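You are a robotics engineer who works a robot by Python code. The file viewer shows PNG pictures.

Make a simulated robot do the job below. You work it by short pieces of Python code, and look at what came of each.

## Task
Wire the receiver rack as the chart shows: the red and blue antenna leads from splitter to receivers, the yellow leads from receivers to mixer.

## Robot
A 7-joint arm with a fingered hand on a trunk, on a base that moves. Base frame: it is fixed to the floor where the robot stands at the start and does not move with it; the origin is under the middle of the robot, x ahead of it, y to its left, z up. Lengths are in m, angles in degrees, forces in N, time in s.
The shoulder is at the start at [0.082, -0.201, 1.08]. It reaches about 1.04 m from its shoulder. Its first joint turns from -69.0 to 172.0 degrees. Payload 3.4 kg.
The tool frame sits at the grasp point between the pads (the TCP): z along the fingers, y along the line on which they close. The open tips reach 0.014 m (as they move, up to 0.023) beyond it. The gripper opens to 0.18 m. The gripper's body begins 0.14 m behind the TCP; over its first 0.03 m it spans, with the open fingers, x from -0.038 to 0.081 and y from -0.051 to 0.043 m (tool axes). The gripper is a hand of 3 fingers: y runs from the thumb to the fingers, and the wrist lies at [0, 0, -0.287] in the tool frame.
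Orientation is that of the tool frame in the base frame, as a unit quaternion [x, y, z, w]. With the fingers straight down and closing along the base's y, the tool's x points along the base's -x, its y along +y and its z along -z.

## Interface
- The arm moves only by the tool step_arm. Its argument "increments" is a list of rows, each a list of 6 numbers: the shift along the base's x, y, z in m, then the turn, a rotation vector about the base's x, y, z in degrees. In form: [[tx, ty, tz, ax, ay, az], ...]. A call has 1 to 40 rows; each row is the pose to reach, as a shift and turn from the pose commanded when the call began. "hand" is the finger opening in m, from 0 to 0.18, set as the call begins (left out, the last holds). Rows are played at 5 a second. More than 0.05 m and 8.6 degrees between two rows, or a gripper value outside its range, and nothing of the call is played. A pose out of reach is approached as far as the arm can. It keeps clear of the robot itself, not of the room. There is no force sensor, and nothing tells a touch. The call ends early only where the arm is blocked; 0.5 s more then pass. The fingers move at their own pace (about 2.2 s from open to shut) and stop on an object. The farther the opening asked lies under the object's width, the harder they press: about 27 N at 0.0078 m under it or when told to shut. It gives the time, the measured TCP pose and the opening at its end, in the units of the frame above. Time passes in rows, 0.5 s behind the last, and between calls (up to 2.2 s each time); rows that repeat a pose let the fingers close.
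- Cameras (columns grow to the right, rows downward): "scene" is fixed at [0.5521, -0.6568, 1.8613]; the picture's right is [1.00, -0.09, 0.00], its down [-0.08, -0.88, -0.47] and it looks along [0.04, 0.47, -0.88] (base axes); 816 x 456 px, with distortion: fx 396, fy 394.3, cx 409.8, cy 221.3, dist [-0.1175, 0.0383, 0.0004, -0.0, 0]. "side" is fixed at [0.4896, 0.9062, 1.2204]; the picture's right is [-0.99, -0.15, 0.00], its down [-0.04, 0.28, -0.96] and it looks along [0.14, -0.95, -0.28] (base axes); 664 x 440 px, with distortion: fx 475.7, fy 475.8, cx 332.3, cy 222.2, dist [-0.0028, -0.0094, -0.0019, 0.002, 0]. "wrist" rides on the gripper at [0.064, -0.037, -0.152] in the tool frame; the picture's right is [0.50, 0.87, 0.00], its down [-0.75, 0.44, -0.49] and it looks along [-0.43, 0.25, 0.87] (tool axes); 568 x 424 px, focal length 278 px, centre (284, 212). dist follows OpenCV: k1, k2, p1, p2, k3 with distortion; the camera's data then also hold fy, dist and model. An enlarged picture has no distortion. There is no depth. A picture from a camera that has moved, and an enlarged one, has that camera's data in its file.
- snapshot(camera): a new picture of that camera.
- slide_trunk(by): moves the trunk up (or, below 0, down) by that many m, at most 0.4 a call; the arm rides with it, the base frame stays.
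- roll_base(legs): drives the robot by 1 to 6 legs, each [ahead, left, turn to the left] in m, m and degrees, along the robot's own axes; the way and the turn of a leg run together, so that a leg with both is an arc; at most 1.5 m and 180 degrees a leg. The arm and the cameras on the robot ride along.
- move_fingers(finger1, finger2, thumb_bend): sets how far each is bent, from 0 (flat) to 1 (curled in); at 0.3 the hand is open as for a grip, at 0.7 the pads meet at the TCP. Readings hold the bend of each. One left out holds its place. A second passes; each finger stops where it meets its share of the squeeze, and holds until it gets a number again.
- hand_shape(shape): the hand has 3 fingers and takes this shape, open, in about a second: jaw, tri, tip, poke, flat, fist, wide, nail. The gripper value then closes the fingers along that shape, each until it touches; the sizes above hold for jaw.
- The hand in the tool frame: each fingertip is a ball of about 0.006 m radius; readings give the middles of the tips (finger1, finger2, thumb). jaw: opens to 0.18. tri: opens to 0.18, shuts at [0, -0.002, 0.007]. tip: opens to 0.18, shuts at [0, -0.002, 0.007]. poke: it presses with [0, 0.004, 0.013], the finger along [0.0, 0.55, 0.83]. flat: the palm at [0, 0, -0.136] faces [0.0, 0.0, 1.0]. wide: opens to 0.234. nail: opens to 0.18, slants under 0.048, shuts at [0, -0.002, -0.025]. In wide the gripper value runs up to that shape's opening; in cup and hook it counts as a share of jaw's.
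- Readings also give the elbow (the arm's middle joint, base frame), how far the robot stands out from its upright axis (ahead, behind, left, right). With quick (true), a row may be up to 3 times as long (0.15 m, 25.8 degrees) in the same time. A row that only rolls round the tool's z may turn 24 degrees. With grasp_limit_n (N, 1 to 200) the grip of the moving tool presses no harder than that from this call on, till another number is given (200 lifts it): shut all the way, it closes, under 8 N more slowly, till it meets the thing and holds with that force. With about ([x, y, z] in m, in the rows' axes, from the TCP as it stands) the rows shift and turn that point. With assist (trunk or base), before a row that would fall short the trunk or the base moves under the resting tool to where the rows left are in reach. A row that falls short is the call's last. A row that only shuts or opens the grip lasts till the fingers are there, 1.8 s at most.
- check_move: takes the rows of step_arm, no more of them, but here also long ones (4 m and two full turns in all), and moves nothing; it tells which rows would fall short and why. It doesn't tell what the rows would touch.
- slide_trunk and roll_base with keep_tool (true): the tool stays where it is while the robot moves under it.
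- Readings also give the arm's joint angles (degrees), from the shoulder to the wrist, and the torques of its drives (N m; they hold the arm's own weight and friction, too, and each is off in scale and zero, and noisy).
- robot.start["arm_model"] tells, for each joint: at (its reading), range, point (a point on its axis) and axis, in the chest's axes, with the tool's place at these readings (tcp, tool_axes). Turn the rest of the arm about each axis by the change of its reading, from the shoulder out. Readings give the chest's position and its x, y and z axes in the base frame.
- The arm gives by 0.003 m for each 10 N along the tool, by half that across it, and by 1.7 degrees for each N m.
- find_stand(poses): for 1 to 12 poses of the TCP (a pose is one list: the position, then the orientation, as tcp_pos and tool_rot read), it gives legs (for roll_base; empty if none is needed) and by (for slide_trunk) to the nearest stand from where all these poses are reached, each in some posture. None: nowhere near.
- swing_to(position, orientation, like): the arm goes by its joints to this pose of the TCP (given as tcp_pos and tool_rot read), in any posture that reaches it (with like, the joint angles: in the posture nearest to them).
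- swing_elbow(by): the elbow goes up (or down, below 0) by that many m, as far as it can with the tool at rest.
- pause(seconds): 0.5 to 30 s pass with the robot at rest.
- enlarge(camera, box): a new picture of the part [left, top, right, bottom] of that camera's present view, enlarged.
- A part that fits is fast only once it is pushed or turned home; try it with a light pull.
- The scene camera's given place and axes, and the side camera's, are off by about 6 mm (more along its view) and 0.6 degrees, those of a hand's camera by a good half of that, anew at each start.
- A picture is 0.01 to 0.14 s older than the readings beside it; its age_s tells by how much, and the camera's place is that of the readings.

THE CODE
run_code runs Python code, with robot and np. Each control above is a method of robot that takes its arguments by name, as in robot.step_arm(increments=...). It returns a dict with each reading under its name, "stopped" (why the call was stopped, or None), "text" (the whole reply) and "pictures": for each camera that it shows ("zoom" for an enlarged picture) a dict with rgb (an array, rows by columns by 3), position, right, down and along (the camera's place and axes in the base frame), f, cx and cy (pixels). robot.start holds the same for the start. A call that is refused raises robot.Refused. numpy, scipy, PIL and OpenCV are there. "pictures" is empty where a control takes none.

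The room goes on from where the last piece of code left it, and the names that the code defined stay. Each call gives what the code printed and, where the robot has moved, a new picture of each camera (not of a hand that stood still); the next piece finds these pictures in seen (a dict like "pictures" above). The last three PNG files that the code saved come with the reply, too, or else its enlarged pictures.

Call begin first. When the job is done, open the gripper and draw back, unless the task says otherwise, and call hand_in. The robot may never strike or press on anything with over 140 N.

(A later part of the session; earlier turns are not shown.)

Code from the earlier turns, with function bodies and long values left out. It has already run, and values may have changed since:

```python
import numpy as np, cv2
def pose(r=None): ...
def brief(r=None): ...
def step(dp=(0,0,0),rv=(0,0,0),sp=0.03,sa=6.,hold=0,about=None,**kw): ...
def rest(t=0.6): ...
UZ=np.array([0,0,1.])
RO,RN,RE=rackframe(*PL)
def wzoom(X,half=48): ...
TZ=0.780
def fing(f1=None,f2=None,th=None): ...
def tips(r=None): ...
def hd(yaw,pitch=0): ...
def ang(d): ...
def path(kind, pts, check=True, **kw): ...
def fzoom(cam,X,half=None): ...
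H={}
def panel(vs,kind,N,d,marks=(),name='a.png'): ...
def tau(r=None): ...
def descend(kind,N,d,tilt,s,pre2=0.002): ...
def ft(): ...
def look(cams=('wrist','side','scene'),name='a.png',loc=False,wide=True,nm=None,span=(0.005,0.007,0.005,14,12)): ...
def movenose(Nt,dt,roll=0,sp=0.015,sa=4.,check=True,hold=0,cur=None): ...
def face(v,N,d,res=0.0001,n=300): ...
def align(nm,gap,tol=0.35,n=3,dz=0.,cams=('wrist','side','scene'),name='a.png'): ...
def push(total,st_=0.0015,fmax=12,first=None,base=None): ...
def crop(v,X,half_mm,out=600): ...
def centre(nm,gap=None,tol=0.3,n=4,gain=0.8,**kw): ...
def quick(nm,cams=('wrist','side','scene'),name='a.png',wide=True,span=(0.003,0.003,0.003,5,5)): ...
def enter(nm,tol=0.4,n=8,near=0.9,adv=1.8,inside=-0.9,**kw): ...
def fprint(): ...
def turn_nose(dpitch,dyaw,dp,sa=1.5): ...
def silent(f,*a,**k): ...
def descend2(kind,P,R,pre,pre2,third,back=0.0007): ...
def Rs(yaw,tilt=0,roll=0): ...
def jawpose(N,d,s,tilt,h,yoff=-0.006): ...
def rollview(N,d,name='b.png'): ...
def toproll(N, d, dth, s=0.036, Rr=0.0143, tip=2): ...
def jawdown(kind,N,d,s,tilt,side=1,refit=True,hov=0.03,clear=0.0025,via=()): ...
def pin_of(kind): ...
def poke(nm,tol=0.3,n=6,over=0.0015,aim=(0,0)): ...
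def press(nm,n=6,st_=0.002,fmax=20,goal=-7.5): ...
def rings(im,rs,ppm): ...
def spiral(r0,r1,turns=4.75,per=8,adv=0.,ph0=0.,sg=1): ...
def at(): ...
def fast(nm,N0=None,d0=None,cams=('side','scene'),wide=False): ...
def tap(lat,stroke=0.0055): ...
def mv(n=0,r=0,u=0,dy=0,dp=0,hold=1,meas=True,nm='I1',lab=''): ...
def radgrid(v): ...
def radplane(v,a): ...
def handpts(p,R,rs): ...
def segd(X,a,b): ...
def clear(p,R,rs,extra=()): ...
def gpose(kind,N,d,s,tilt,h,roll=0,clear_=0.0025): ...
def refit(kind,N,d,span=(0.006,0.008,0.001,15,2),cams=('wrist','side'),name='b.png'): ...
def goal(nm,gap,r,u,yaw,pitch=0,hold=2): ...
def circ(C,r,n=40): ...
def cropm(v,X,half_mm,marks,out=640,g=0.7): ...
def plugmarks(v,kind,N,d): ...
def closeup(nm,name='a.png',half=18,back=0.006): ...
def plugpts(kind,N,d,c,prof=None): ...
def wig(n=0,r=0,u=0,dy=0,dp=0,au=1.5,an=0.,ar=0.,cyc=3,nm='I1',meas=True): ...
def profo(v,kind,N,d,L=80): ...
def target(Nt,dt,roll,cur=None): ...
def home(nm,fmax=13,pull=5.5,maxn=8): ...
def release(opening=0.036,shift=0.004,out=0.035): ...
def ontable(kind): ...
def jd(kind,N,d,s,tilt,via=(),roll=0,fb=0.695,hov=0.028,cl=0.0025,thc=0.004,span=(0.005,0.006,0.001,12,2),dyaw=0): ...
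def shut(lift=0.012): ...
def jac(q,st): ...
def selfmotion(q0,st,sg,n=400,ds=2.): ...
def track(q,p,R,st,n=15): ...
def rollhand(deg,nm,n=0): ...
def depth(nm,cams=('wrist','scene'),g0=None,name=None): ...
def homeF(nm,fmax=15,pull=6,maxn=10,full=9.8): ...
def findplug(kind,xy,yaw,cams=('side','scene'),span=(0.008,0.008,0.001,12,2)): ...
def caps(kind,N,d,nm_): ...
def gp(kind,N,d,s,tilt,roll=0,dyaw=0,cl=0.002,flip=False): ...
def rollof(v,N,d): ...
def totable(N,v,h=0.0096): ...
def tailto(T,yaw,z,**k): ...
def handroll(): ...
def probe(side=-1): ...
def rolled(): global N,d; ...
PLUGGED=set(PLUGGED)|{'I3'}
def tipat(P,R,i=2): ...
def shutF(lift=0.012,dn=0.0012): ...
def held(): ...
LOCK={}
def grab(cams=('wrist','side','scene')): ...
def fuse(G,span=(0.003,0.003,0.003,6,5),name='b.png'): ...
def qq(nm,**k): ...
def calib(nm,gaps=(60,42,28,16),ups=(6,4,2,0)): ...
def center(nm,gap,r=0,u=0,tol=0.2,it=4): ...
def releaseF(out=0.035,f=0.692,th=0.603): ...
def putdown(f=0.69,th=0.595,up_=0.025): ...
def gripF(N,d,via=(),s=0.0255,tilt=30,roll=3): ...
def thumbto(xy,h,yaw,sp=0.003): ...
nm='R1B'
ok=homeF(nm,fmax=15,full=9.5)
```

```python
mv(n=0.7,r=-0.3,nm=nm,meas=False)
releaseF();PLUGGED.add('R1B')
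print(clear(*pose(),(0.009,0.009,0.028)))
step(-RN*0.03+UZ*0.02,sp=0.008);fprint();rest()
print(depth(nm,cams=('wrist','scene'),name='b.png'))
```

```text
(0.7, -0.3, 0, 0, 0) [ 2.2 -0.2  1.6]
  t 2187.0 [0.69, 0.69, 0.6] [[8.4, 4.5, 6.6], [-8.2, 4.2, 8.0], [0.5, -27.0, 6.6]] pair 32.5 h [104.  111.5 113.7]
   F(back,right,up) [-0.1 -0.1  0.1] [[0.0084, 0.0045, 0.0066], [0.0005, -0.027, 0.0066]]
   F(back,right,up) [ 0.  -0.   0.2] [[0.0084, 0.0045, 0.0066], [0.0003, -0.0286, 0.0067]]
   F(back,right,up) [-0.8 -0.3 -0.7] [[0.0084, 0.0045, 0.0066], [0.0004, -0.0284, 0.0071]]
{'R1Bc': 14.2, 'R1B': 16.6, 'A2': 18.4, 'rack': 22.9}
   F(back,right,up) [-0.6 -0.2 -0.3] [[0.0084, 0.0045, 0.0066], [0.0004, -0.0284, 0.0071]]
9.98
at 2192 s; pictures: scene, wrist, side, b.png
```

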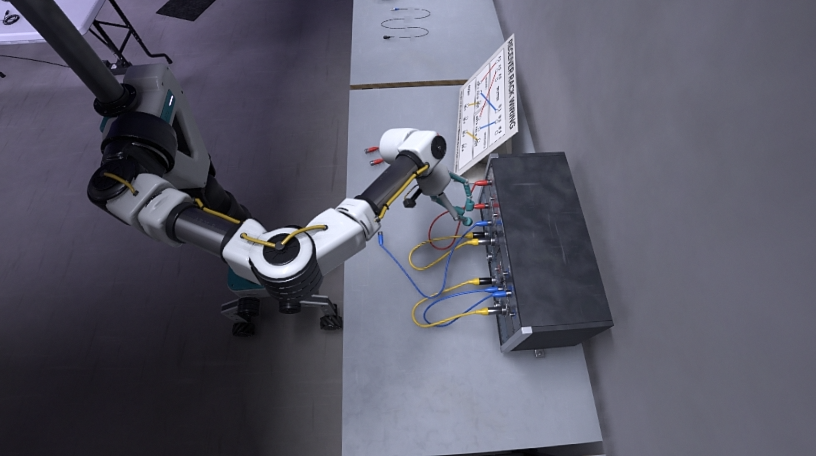

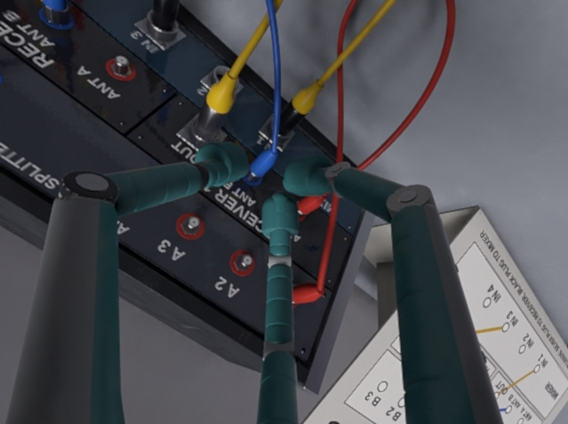

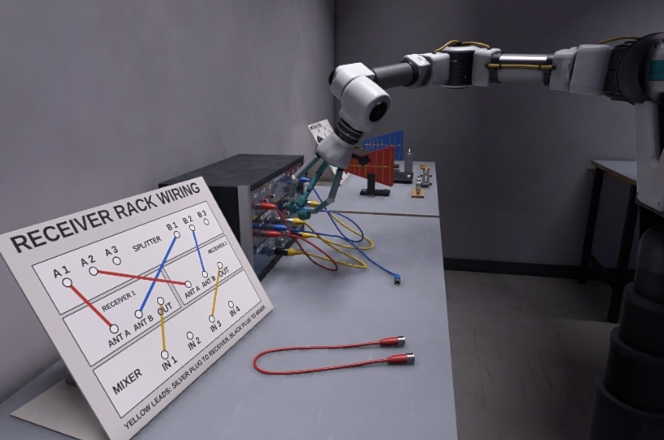

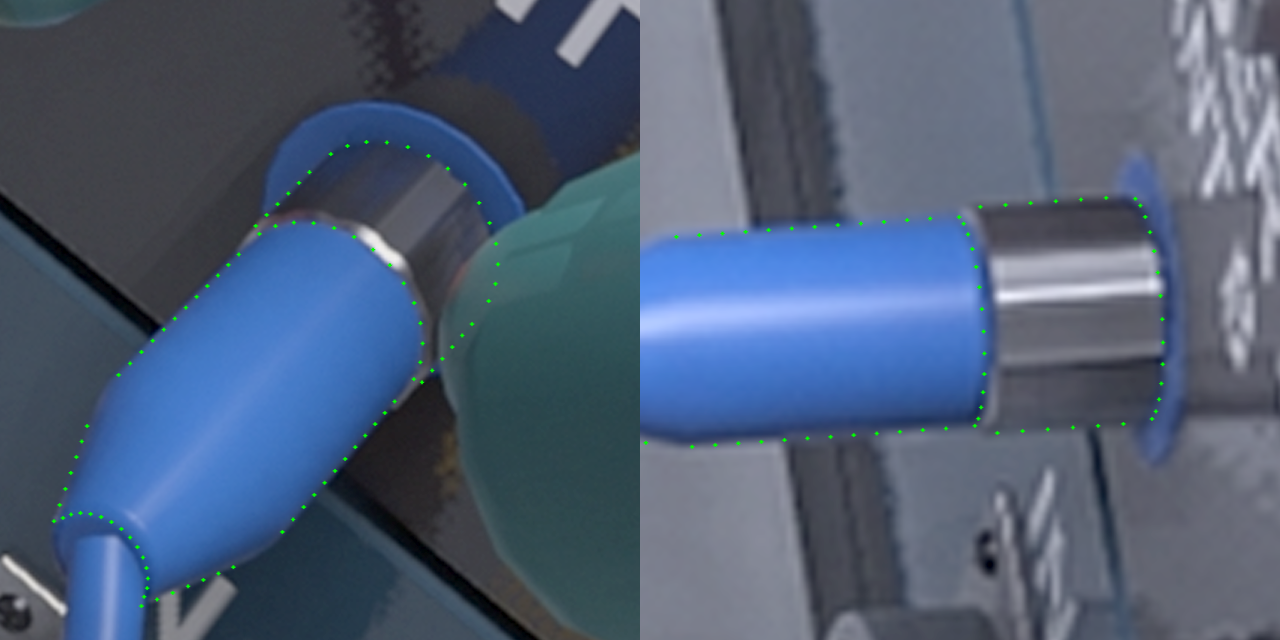

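```python
step([-0.05,0,0.04],sp=0.012)
path('0',[([0.60,-0.12,0.99],Rs(30,26,0)),([0.54,0.0,0.97],Rs(100,20,0))]);rest();brief()
N,d,vs=findplug('F',(0.479,0.146),195,cams=('side','wrist'),span=(0.012,0.012,0.001,15,2));panel(vs,'F',N,d,[],'b.png');print(N,ang(d))
Nb,db,vs=findplug('F',(0.465,0.20),195,cams=('side','wrist'),span=(0.012,0.012,0.001,15,2));panel(vs,'F',Nb,db,[],'a.png');print(Nb,ang(db))
for A,a,B,b in((N,d,Nb,db),(Nb,db,N,d)):
    R=Rs(ang(a)[0],30,3);P=A-a*0.0255;P[2]=TZ+0.009;p=P-R@np.array([0,-0.013,0.007])
    print(clear(p,R,(0.006,0.007,0.029),extra=[('other',B,B-b*0.044,0.0076)]))
```

```text
t 2198.6 tcp [0.5391, 0.0005, 0.9702] q [92.0, 35.1, -93.2, 88.2, -75.2, 73.3, 40.2] bend [0.69, 0.69, 0.6] stopped None
fit N [0.4797 0.1426 0.7874] yaw,pitch [-164.     1.3] sd [0.04 0.08 0.06 0.17 0.14] n [57, 52] inl 108
[0.4797 0.1426 0.7874] (np.float64(-163.98740068070006), np.float64(1.3447166254397145))
fit N [0.4641 0.1958 0.7873] yaw,pitch [-164.     1.3] sd [0.04 0.09 0.08 0.19 0.16] n [61, 59] inl 120
[0.4641 0.1958 0.7873] (np.float64(-164.00743474955178), np.float64(1.294348890948567))
{'other': 6.6, 'rack': 123.6, 'A1c': 227.8, 'A1': 247.9}
{'other': 12.9, 'rack': 141.1, 'A1c': 282.7, 'A1': 301.0}
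at 2199 s; pictures: scene, wrist, side, b.png, a.png
```

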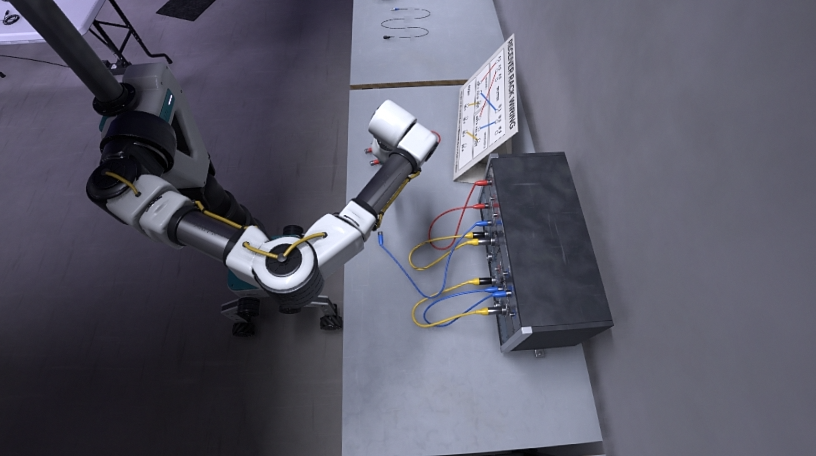

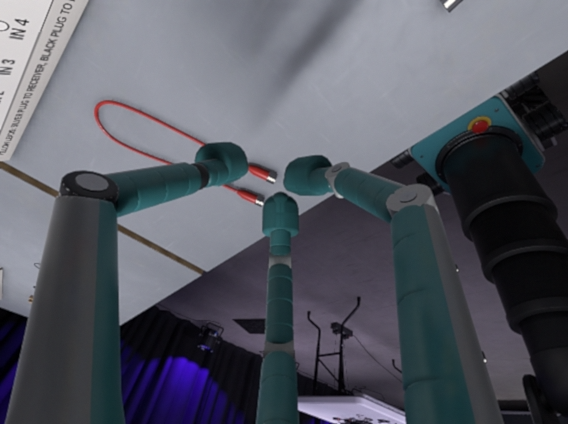

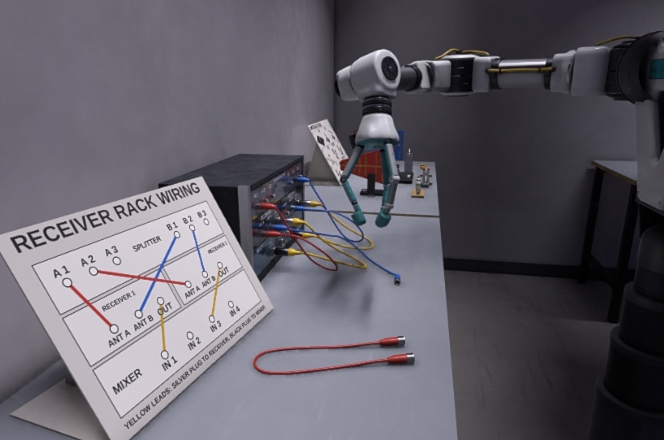

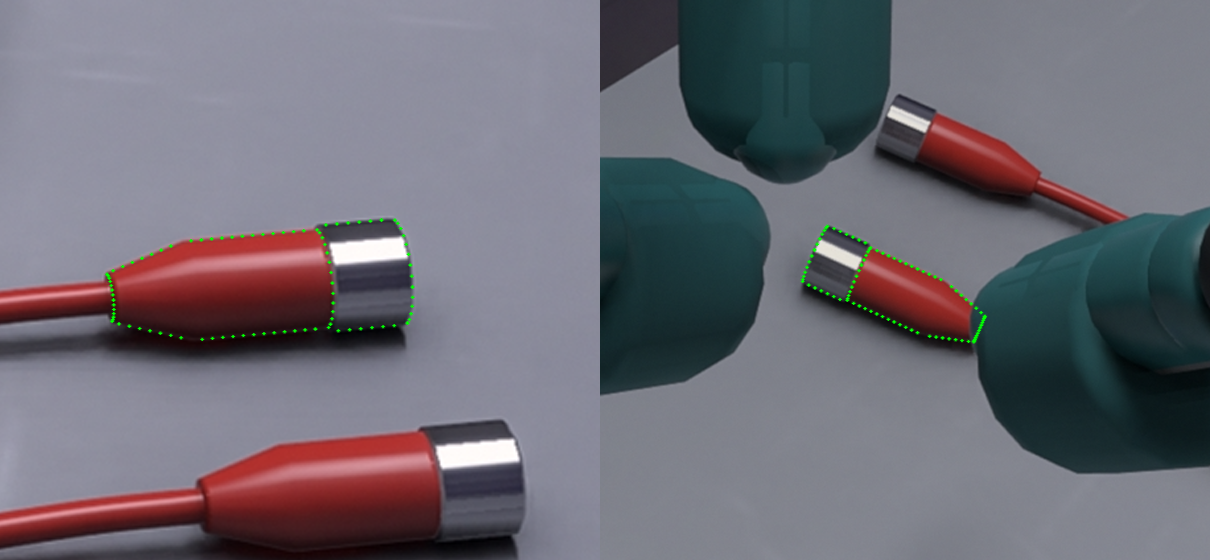

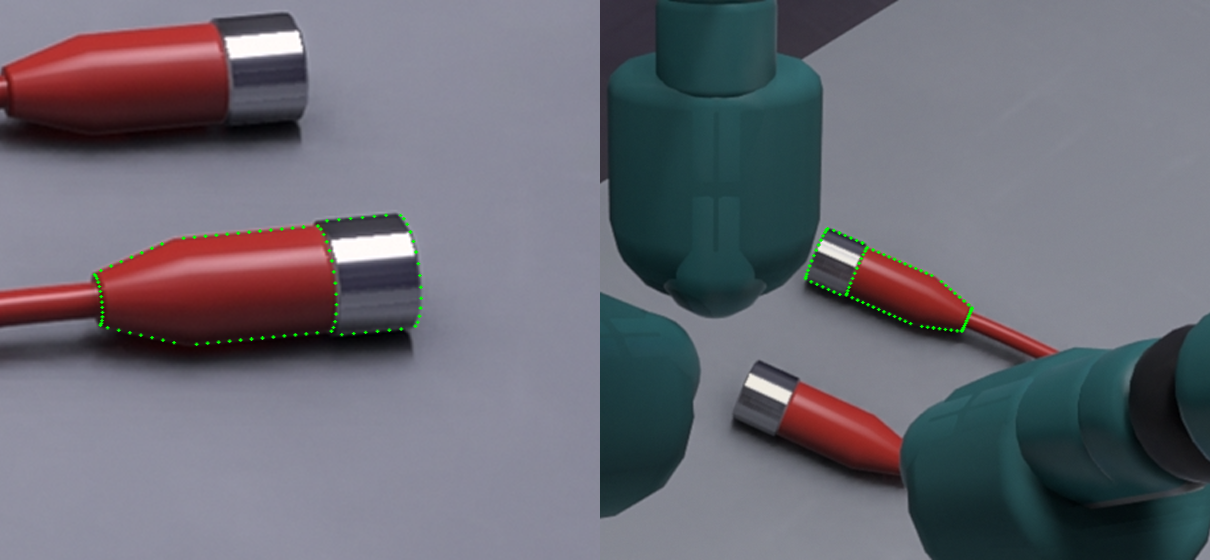

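```python
r=gripF(N,hd(ang(d)[0]),via=[([0.51,0.10,0.92],Rs(170,25,0))]);print(r);held()
```

```text
NOT MOVED: would fall short: row 17 (row 17: joint 2 at its end (1 is at the shoulder); short by 0.009 m and 2.0 degrees; another posture of the arm reaches the last pose; with assist the robot looks for a place from which the rows are in reach)
  t 2199.5 [0.7, 0.7, 0.6] [[5.8, 2.6, 7.1], [-6.2, 3.9, 8.0], [0.4, -28.4, 7.1]] pair 31.5 h [181.5 184.8 183.5]
None
   pair 31.7 t
at 2200 s; pictures: scene, wrist, side
```

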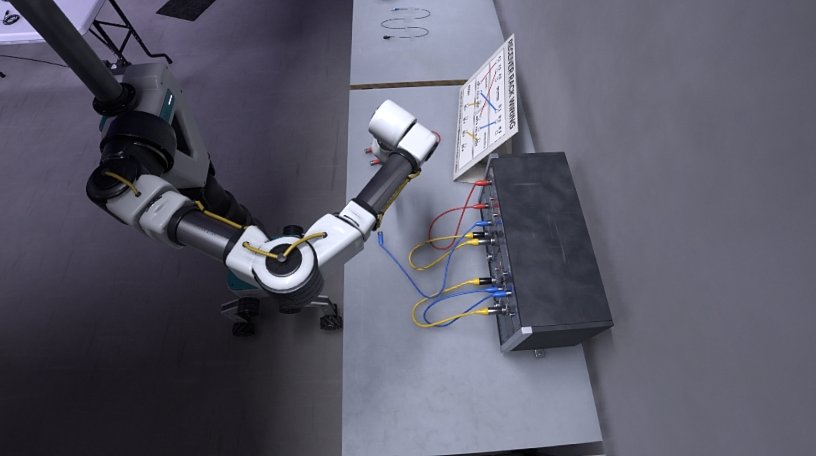

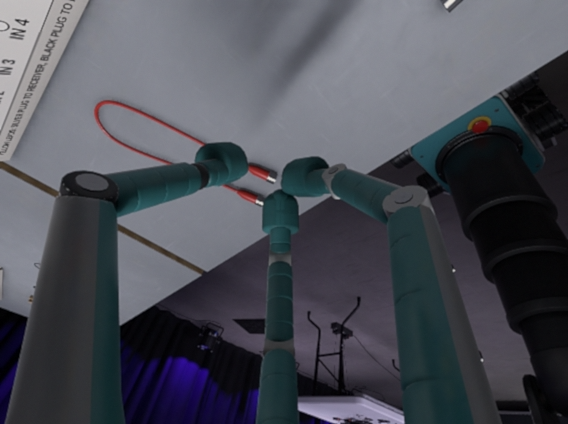

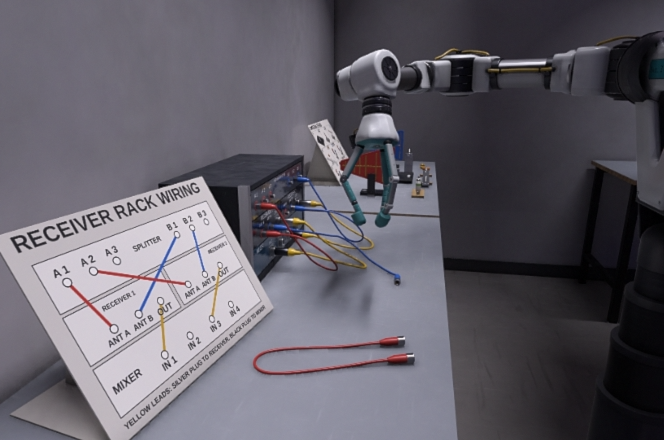

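```python
r=gripF(N,hd(ang(d)[0]),via=[([0.50,0.10,0.92],Rs(170,8,0))],tilt=6,roll=1,s=0.022);print(r);held();brief()
```

```text
t 2205.5 tcp [0.5054, 0.1368, 0.8275] q [85.3, 1.2, -102.0, 65.2, -87.3, 80.7, -41.8] bend [0.7, 0.7, 0.6] stopped None
fit N [0.4808 0.1441 0.7876] yaw,pitch [-163.4   -0.5] sd [0.3  0.17 0.47 0.18 0.66] n [63] inl 70
down 3.2 F [-0.4  0.   2.7] tips h [6.8 8.2 7.3]
fit N [0.4812 0.1441 0.7891] yaw,pitch [-163.4   -0.7] sd [0.4  0.22 0.49 0.19 0.66] n [58] inl 59
  tips (s,left,up) f1 [28.4, 14.2, -1.8] f2 [15.9, 13.6, -0.3] th [21.4, -17.9, -1.0] rel tilt 6.9 t 2212.9
  t 2212.9 [0.7, 0.7, 0.6] [[6.6, 2.9, 6.9], [-6.0, 2.4, 6.9], [-0.6, -29.1, 6.4]] pair 32.8 h [7.6 8.9 8.3]
  t 2214.4 [0.71, 0.71, 0.62] [[3.5, 2.3, 6.5], [-3.1, 1.6, 7.5], [0.4, -18.5, 4.6]] pair 21.1 h [7.  6.7 8.8]
fit N [0.4801 0.1407 0.7992] yaw,pitch [-165.1    1.7] sd [0.07 0.09 0.12 0.17 0.29] n [32, 15] inl 48
  tips (s,left,up) f1 [27.5, 10.2, 1.0] f2 [20.8, 9.7, 0.5] th [24.0, -10.9, 3.3] rel tilt 4.4 t 2217.0
  t 2217.0 [0.71, 0.71, 0.62] [[3.5, 2.3, 6.5], [-3.1, 1.6, 7.5], [0.4, -18.8, 3.9]] pair 21.5 h [19.3 19.  21.8]
(array([0.4801, 0.1407, 0.7992]), array([-0.9661, -0.2563,  0.0296]))
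   pair 20.8 t 
t 2217.0 tcp [0.5059, 0.1395, 0.8061] q [83.6, -0.1, -102.8, 62.7, -88.2, 79.8, -43.2] bend [0.71, 0.71, 0.62] stopped None
at 2217 s; pictures: scene, wrist, side, b.png, a.png
```

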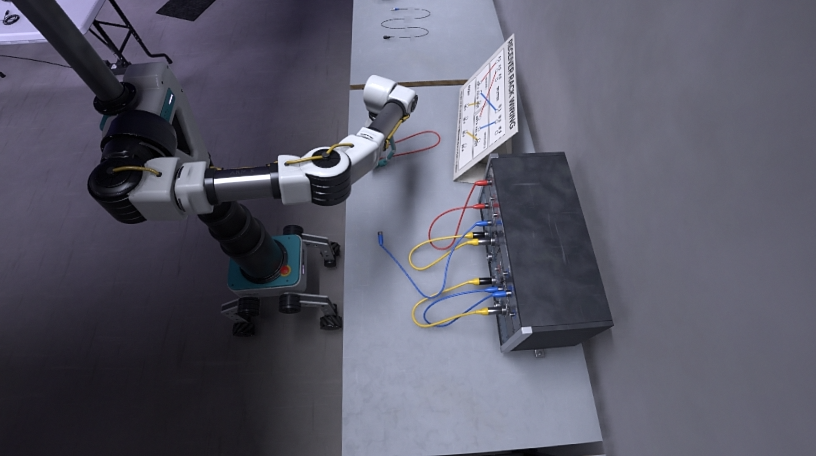

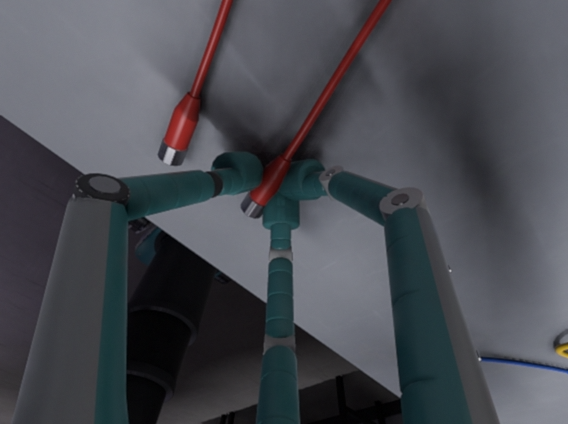

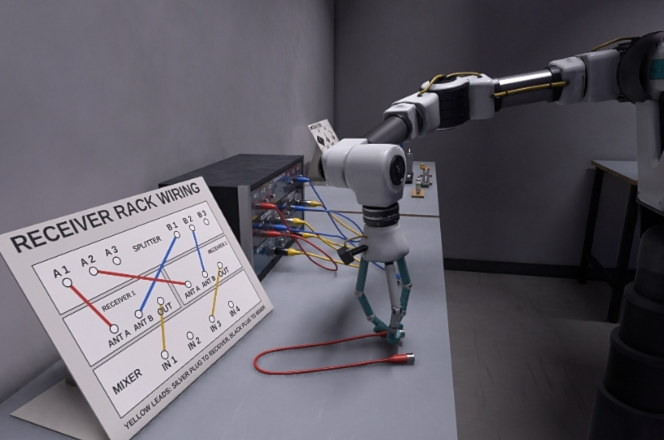

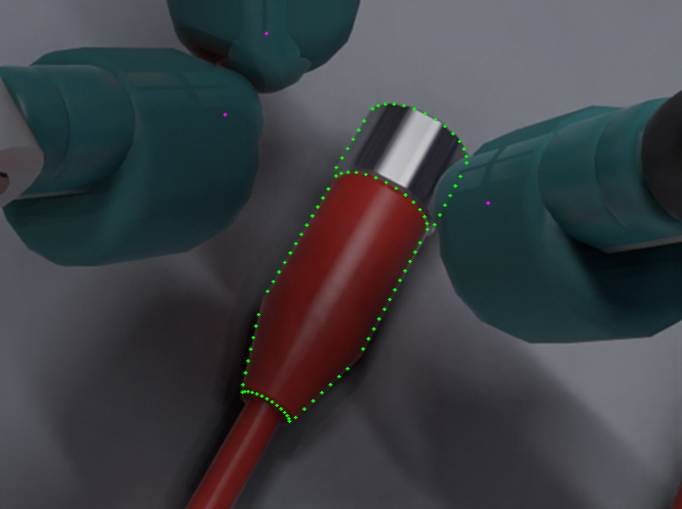

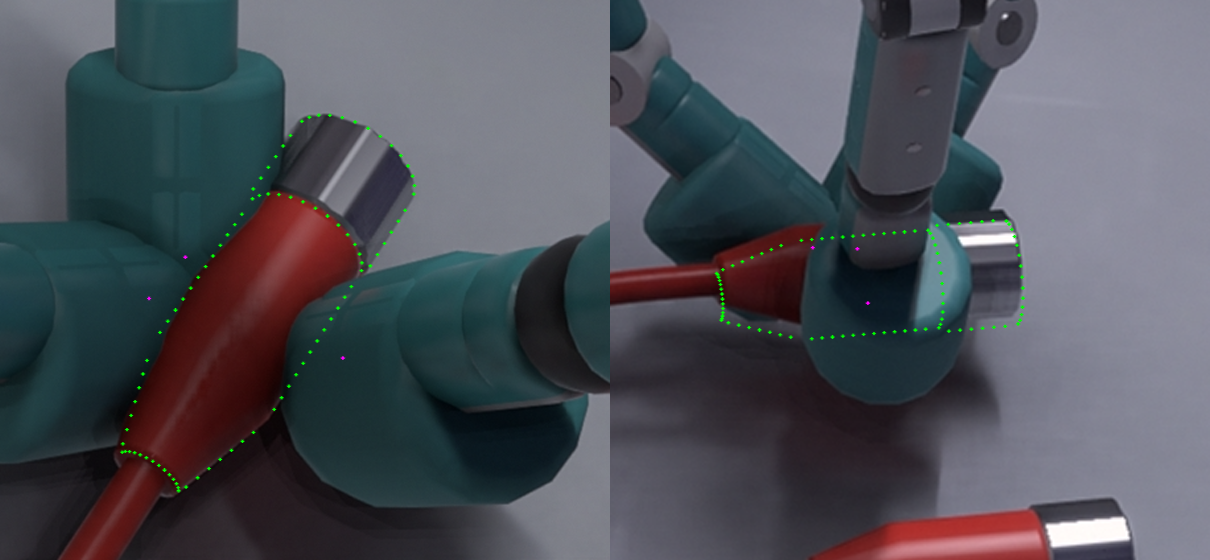

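```python
tailto((0.54,0.0),190,0.806,sp=0.010,sa=4);held()
N,d=putdown()
N,d=refit('F',N,d);print(N,ang(d));brief()
```

```text
pair 20.8 t 
down 8.0 F [0.4 1.  3.5] tips h [8.  7.4 9.5]
fit N [ 0.4964 -0.006   0.7871] yaw,pitch [-163.6    0.3] sd [0.07 0.07 0.19 0.16 0.35] n [61, 24] inl 83
[ 0.4964 -0.006   0.7871] (np.float64(-163.5707562834139), np.float64(0.3208157234845317))
t 2233.1 tcp [0.523, -0.0107, 0.8178] q [87.1, 21.2, -104.3, 80.4, -89.5, 77.0, -42.5] bend [0.69, 0.69, 0.59] stopped None
at 2233 s; pictures: scene, wrist, side, b.png
```

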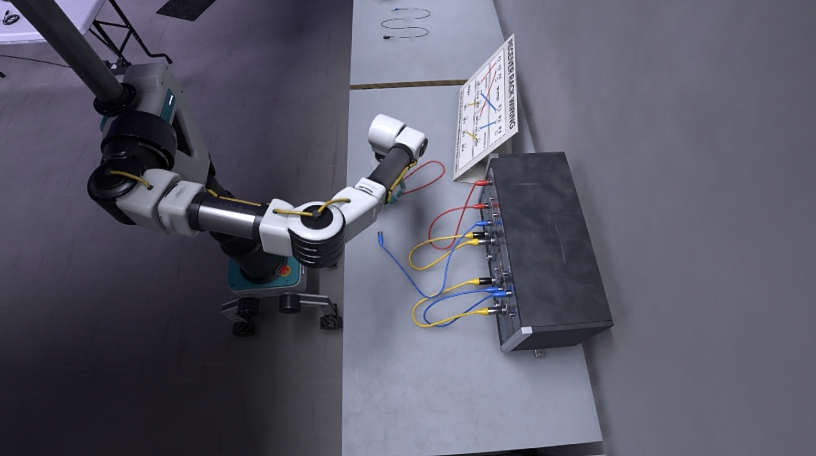

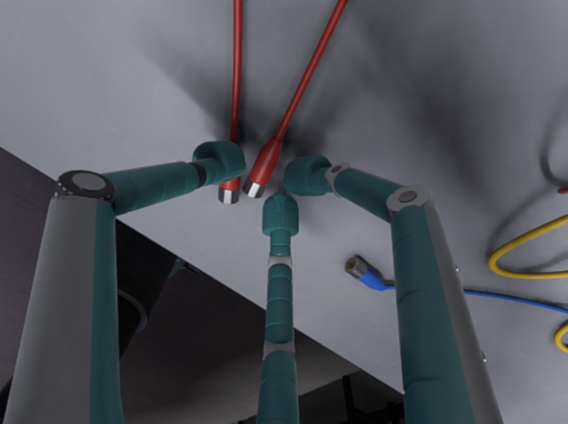

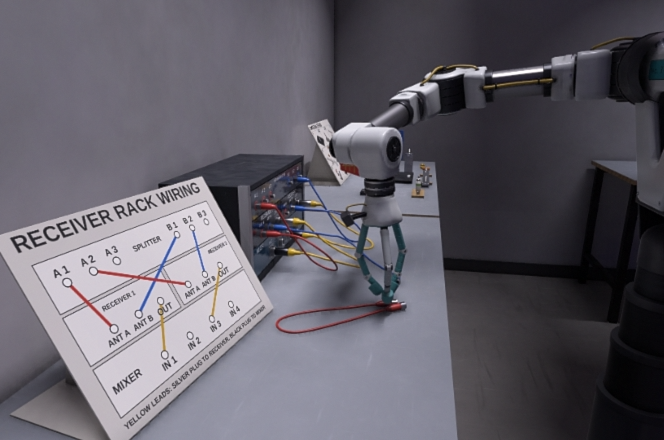

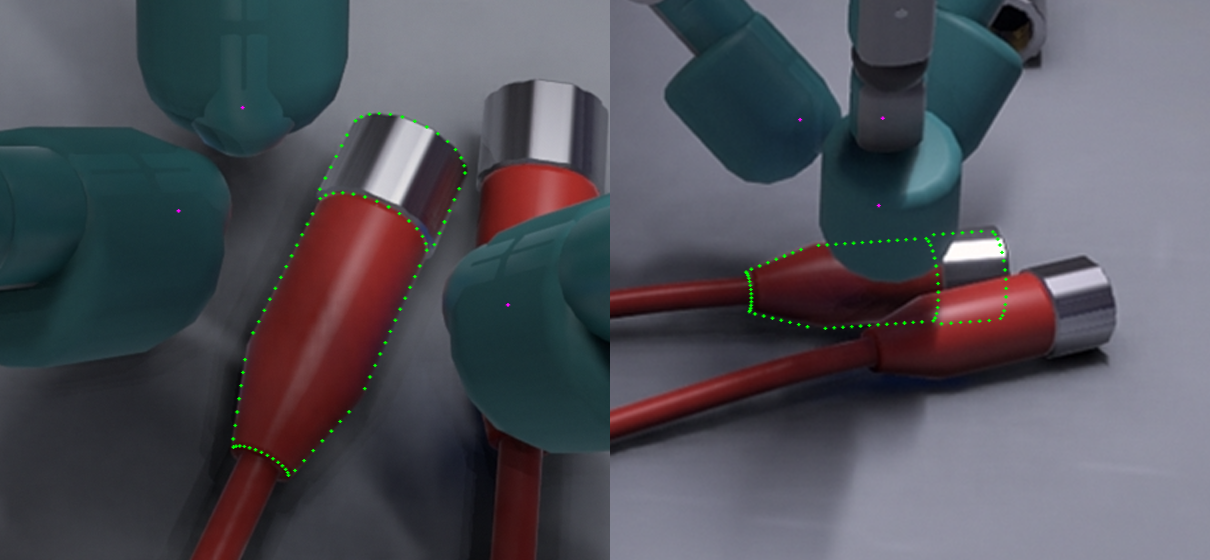

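```python
step([0,0,0.05],sp=0.01);rest()
N,d=refit('F',N,hd(196),span=(0.004,0.004,0.001,6,2))
Nb,db=refit('F',np.array([0.481,0.007,TZ+0.0078]),hd(220),span=(0.008,0.006,0.001,10,2),name='a.png');print(N,ang(d),N-d*0.044,Nb,ang(db),Nb-db*0.044)
```

```text
fit N [ 0.4964 -0.0059  0.788 ] yaw,pitch [-163.6    2.1] sd [0.09 0.07 0.09 0.17 0.23] n [41, 31] inl 68
fit N [0.4795 0.0023 0.7874] yaw,pitch [-146.8    0.4] sd [0.05 0.09 0.08 0.18 0.19] n [24, 68] inl 84
[ 0.4964 -0.0059  0.788 ] (np.float64(-163.58268962498428), np.float64(2.055034655832263)) [0.5386 0.0065 0.7864] [0.4795 0.0023 0.7874] (np.float64(-146.76447886124572), np.float64(0.41801675008758266)) [0.5163 0.0264 0.7871]
at 2236 s; pictures: scene, wrist, side, b.png, a.png
```

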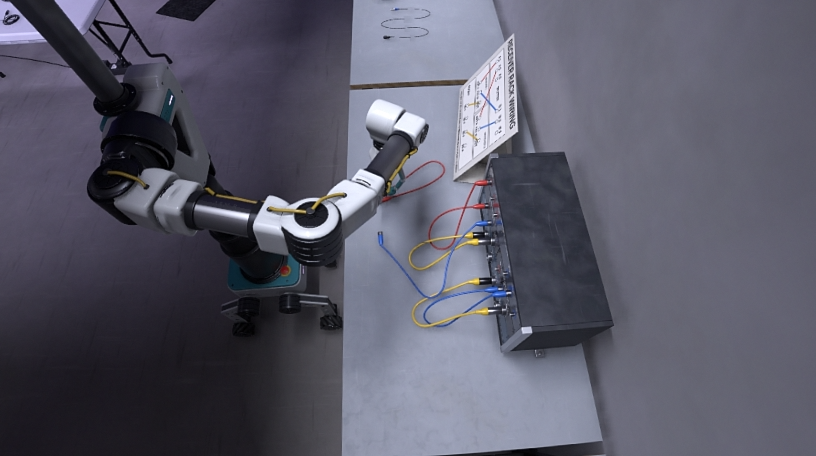

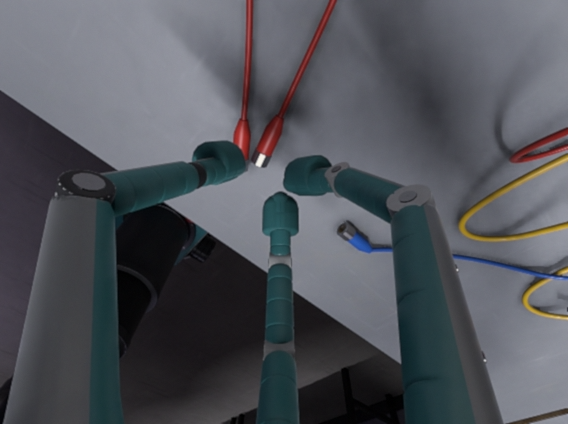

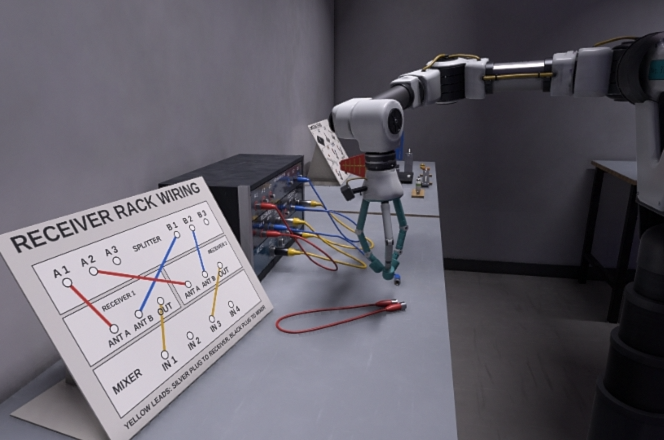

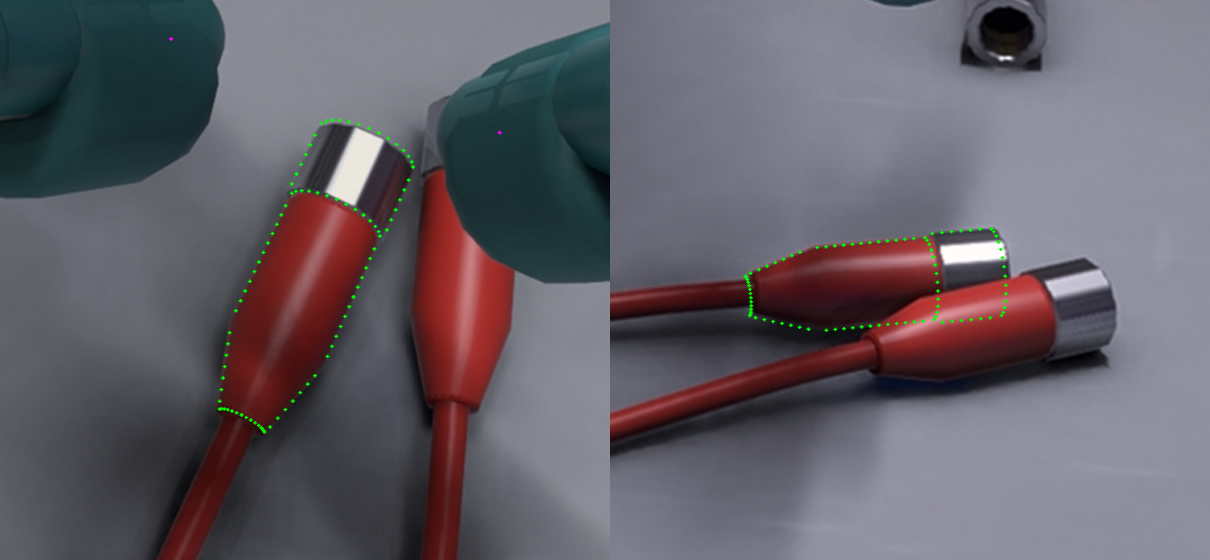

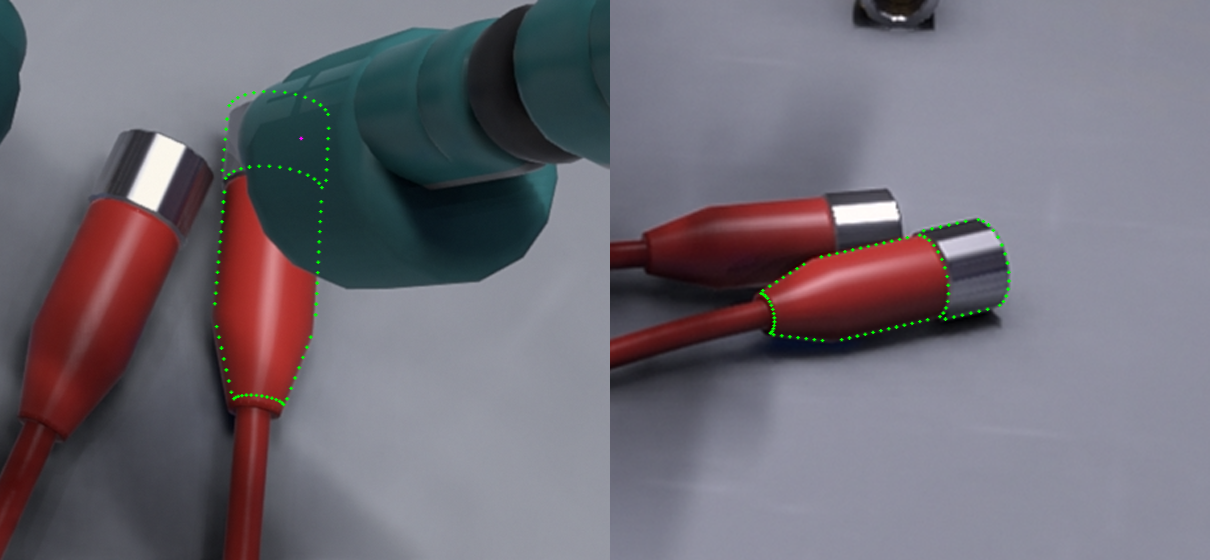

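```python
fing(0.5,0.5,0.603)
R=Rs(118,0,18);Pw=np.array([0.548,0.0285,TZ+0.05])
path('0',[(tipat(Pw,R),R)]);rest();t0=tau()
thumbto((0.548,0.0285),0.02,118,sp=0.006)
thumbto((0.548,0.0285),0.0145,118,sp=0.002)
thumbto((0.525,0.024),0.0145,118)
thumbto((0.506,0.022),0.0145,118)
rest();c=np.array([0.50,0.02,TZ+0.008]);panel([wzoom(c,110),fzoom('side',c)],'F',N,d,[tips()],'a.png')
```

```text
[0.5478 0.0285 0.8008] [0.5 0.  1.7]
[0.548  0.0284 0.7946] [ 0.7 -0.   1.6]
[0.5241 0.0235 0.7942] [ 0.6  0.2 -0.1]
[0.5059 0.0218 0.7923] [1.1 0.2 0.8]
at 2249 s; pictures: scene, wrist, side, a.png
```

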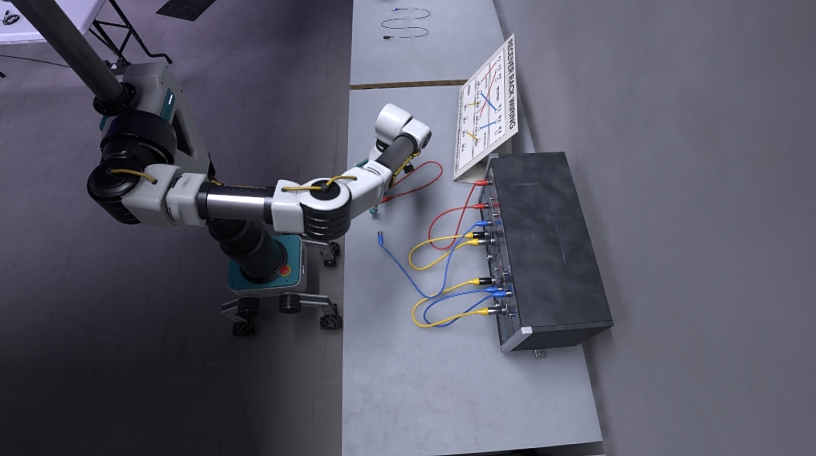

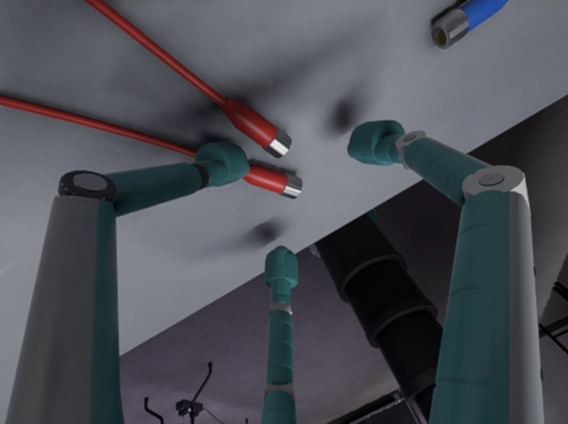

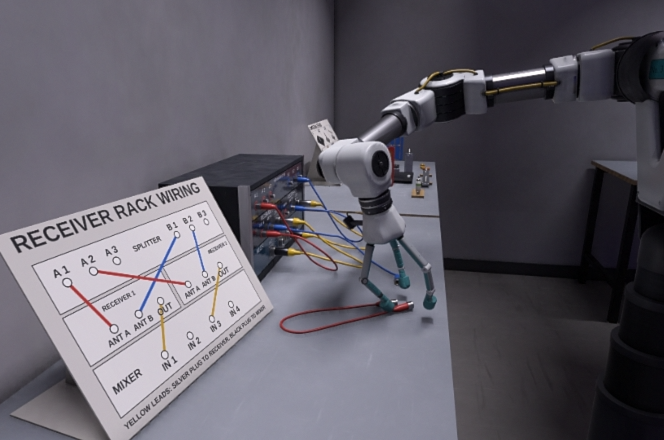

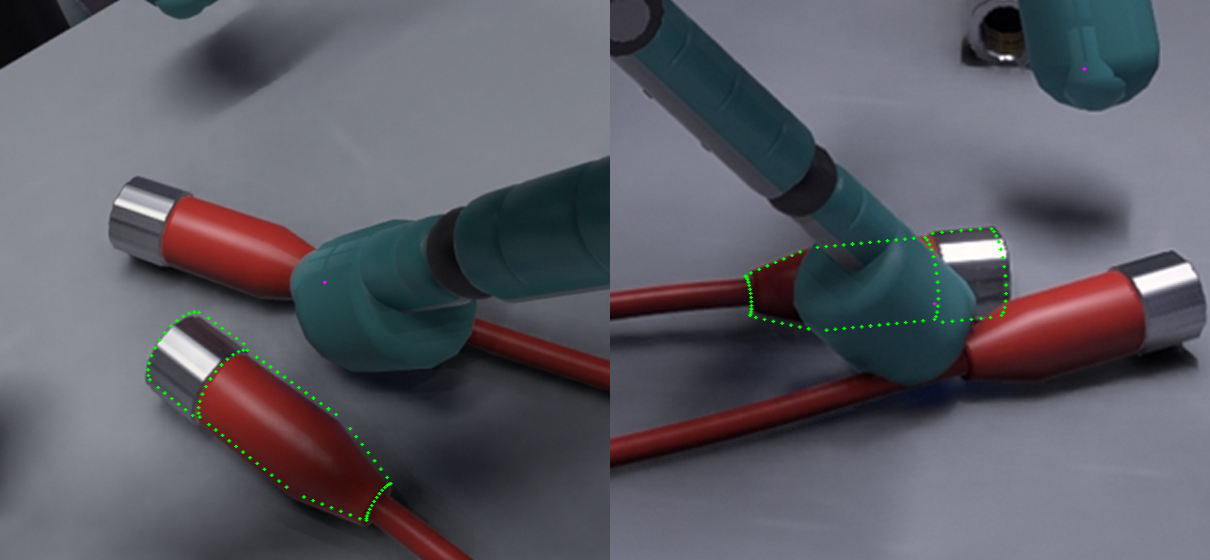

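```python
thumbto((0.506,0.024),0.0135,118)
thumbto((0.503,0.075),0.0135,118,sp=0.004)
rest();c=np.array([0.495,0.04,TZ+0.008]);panel([wzoom(c,150),fzoom('side',c)],'F',N,d,[tips()],'a.png')
```

```text
[0.5065 0.0249 0.7946] [ 0.7 -0.4  0.8]
[0.5013 0.0752 0.7919] [ 1.3 -0.7  2.7]
at 2255 s; pictures: scene, wrist, side, a.png
```

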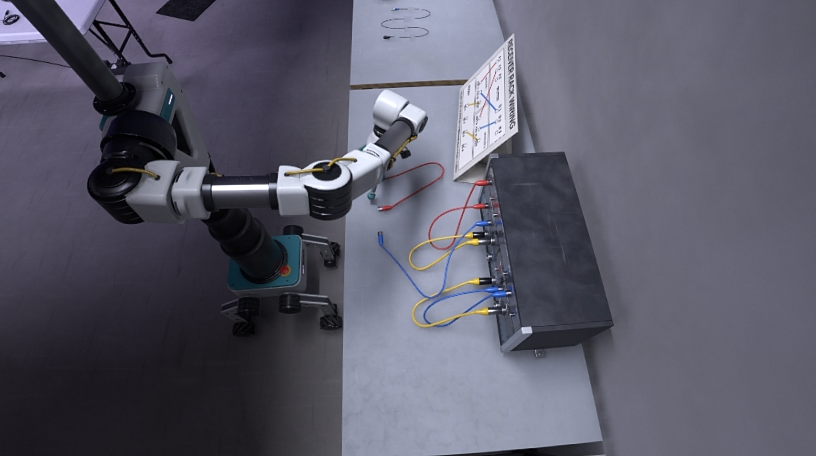

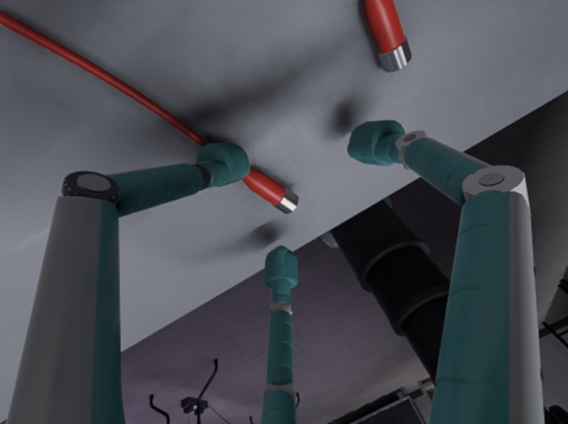

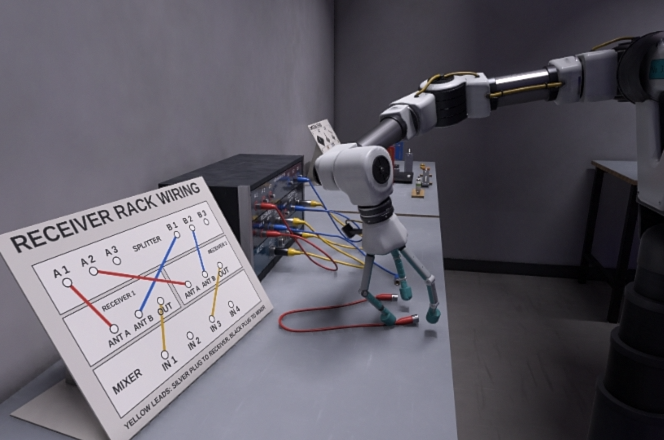

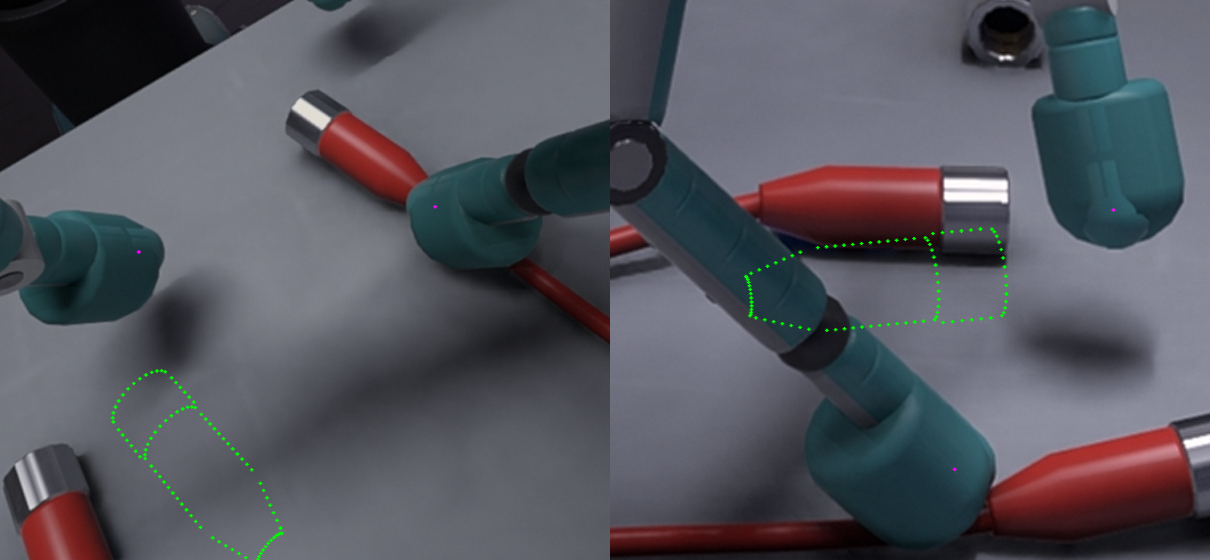

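```python
step([0,0,0.03],sp=0.005)
path('0',[([0.52,-0.02,0.89],Rs(165,20,0))]);rest()
N,d,vs=findplug('F',(0.495,-0.036),178,cams=('side','wrist'),span=(0.012,0.02,0.001,15,2));panel(vs,'F',N,d,[],'b.png');print(N,ang(d))
```

```text
fit N [ 0.4948 -0.0329  0.7848] yaw,pitch [-173.9    0.5] sd [0.04 0.07 0.06 0.15 0.17] n [60, 64] inl 121
[ 0.4948 -0.0329  0.7848] (np.float64(-173.9106998661877), np.float64(0.4752694040897811))
at 2260 s; pictures: scene, wrist, side, b.png
```

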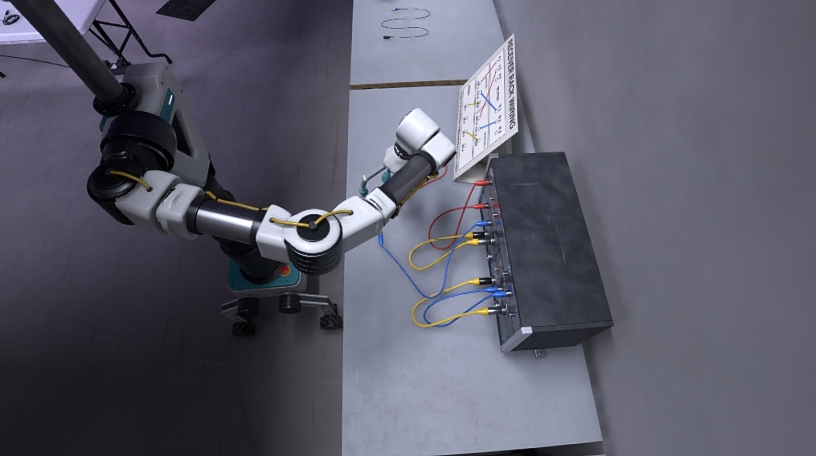

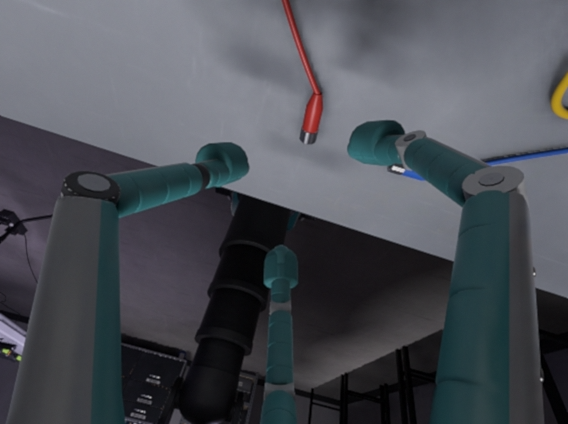

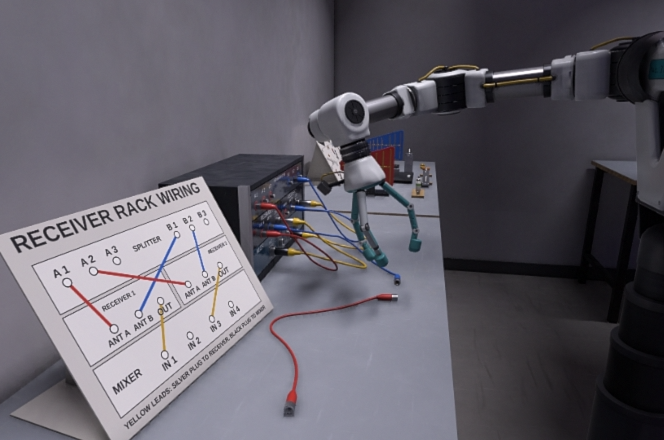

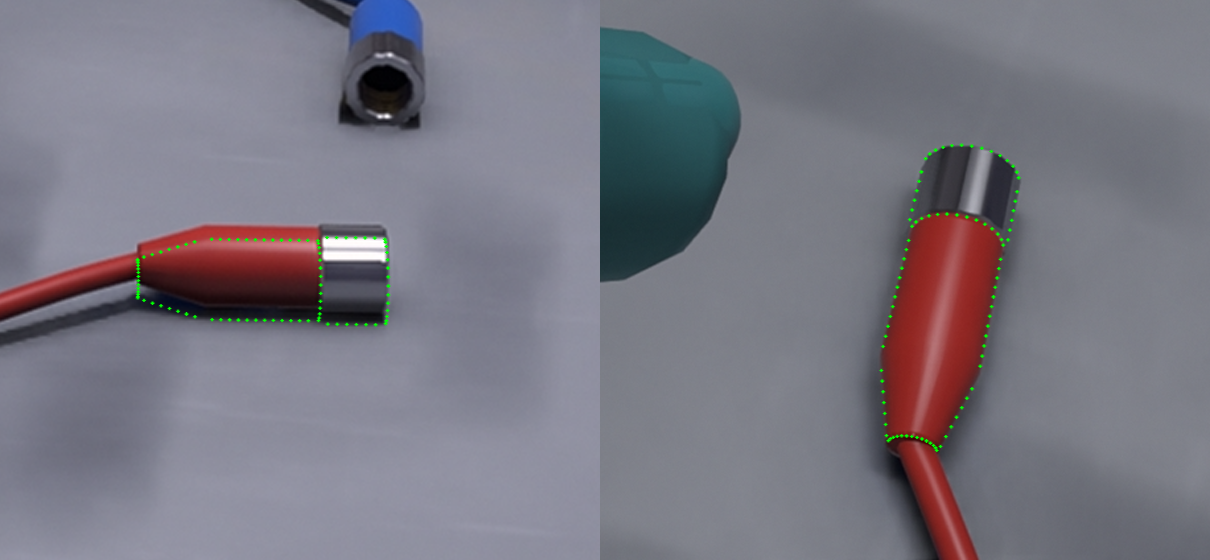

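```python
N[2]=TZ+0.0078;N[0]+=0.001
r=gripF(N,hd(ang(d)[0]));print(r);held();brief()
```

```text
t 2263.7 tcp [0.5257, -0.0391, 0.8253] q [80.8, 10.4, -101.2, 45.9, -76.4, 100.2, -59.6] bend [0.7, 0.7, 0.6] stopped None
fit N [ 0.4972 -0.0324  0.7884] yaw,pitch [-173.9   -1. ] sd [0.57 0.16 0.42 0.13 0.33] n [67] inl 71
down 4.8 F [-0.4 -0.8  2.6] tips h [ 8.3 13.3  8.5]
fit N [ 0.4963 -0.0275  0.7878] yaw,pitch [-173.    0.] sd [0.49 0.13 0.28 0.12 0.24] n [70] inl 71
  tips (s,left,up) f1 [26.2, 16.5, -1.7] f2 [19.4, 20.9, 3.5] th [26.3, -12.5, -0.8] rel tilt 29.8 t 2272.1
  t 2272.1 [0.71, 0.69, 0.6] [[1.3, -0.1, 9.4], [-7.0, 4.7, 8.4], [0.0, -29.0, 7.4]] pair 29.0 h [ 6.  11.2  7. ]
  t 2277.7 [0.71, 0.71, 0.63] [[1.9, 2.1, 6.6], [-3.9, 2.2, 6.9], [-0.3, -18.5, 3.9]] pair 20.9 h [ 8.5 11.2 11. ]
fit N [ 0.4964 -0.0342  0.7993] yaw,pitch [-174.1    1.8] sd [0.07 0.11 0.08 0.17 0.2 ] n [19, 22] inl 36
  tips (s,left,up) f1 [30.3, 10.6, 1.4] f2 [23.9, 10.7, 4.7] th [28.2, -10.8, 4.0] rel tilt 28.0 t 2280.6
  t 2280.6 [0.71, 0.7, 0.63] [[3.3, 1.9, 6.8], [-3.9, 2.2, 6.9], [-0.1, -19.3, 4.5]] pair 21.6 h [19.8 23.3 22.4]
(array([ 0.4964, -0.0342,  0.7993]), array([-0.9942, -0.1026,  0.0312]))
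   pair 21.4 t 
t 2280.6 tcp [0.5279, -0.0393, 0.8072] q [79.4, 9.4, -101.7, 43.7, -77.3, 99.0, -61.2] bend [0.71, 0.7, 0.63] stopped None
at 2282 s; pictures: scene, wrist, side, b.png, a.png
```

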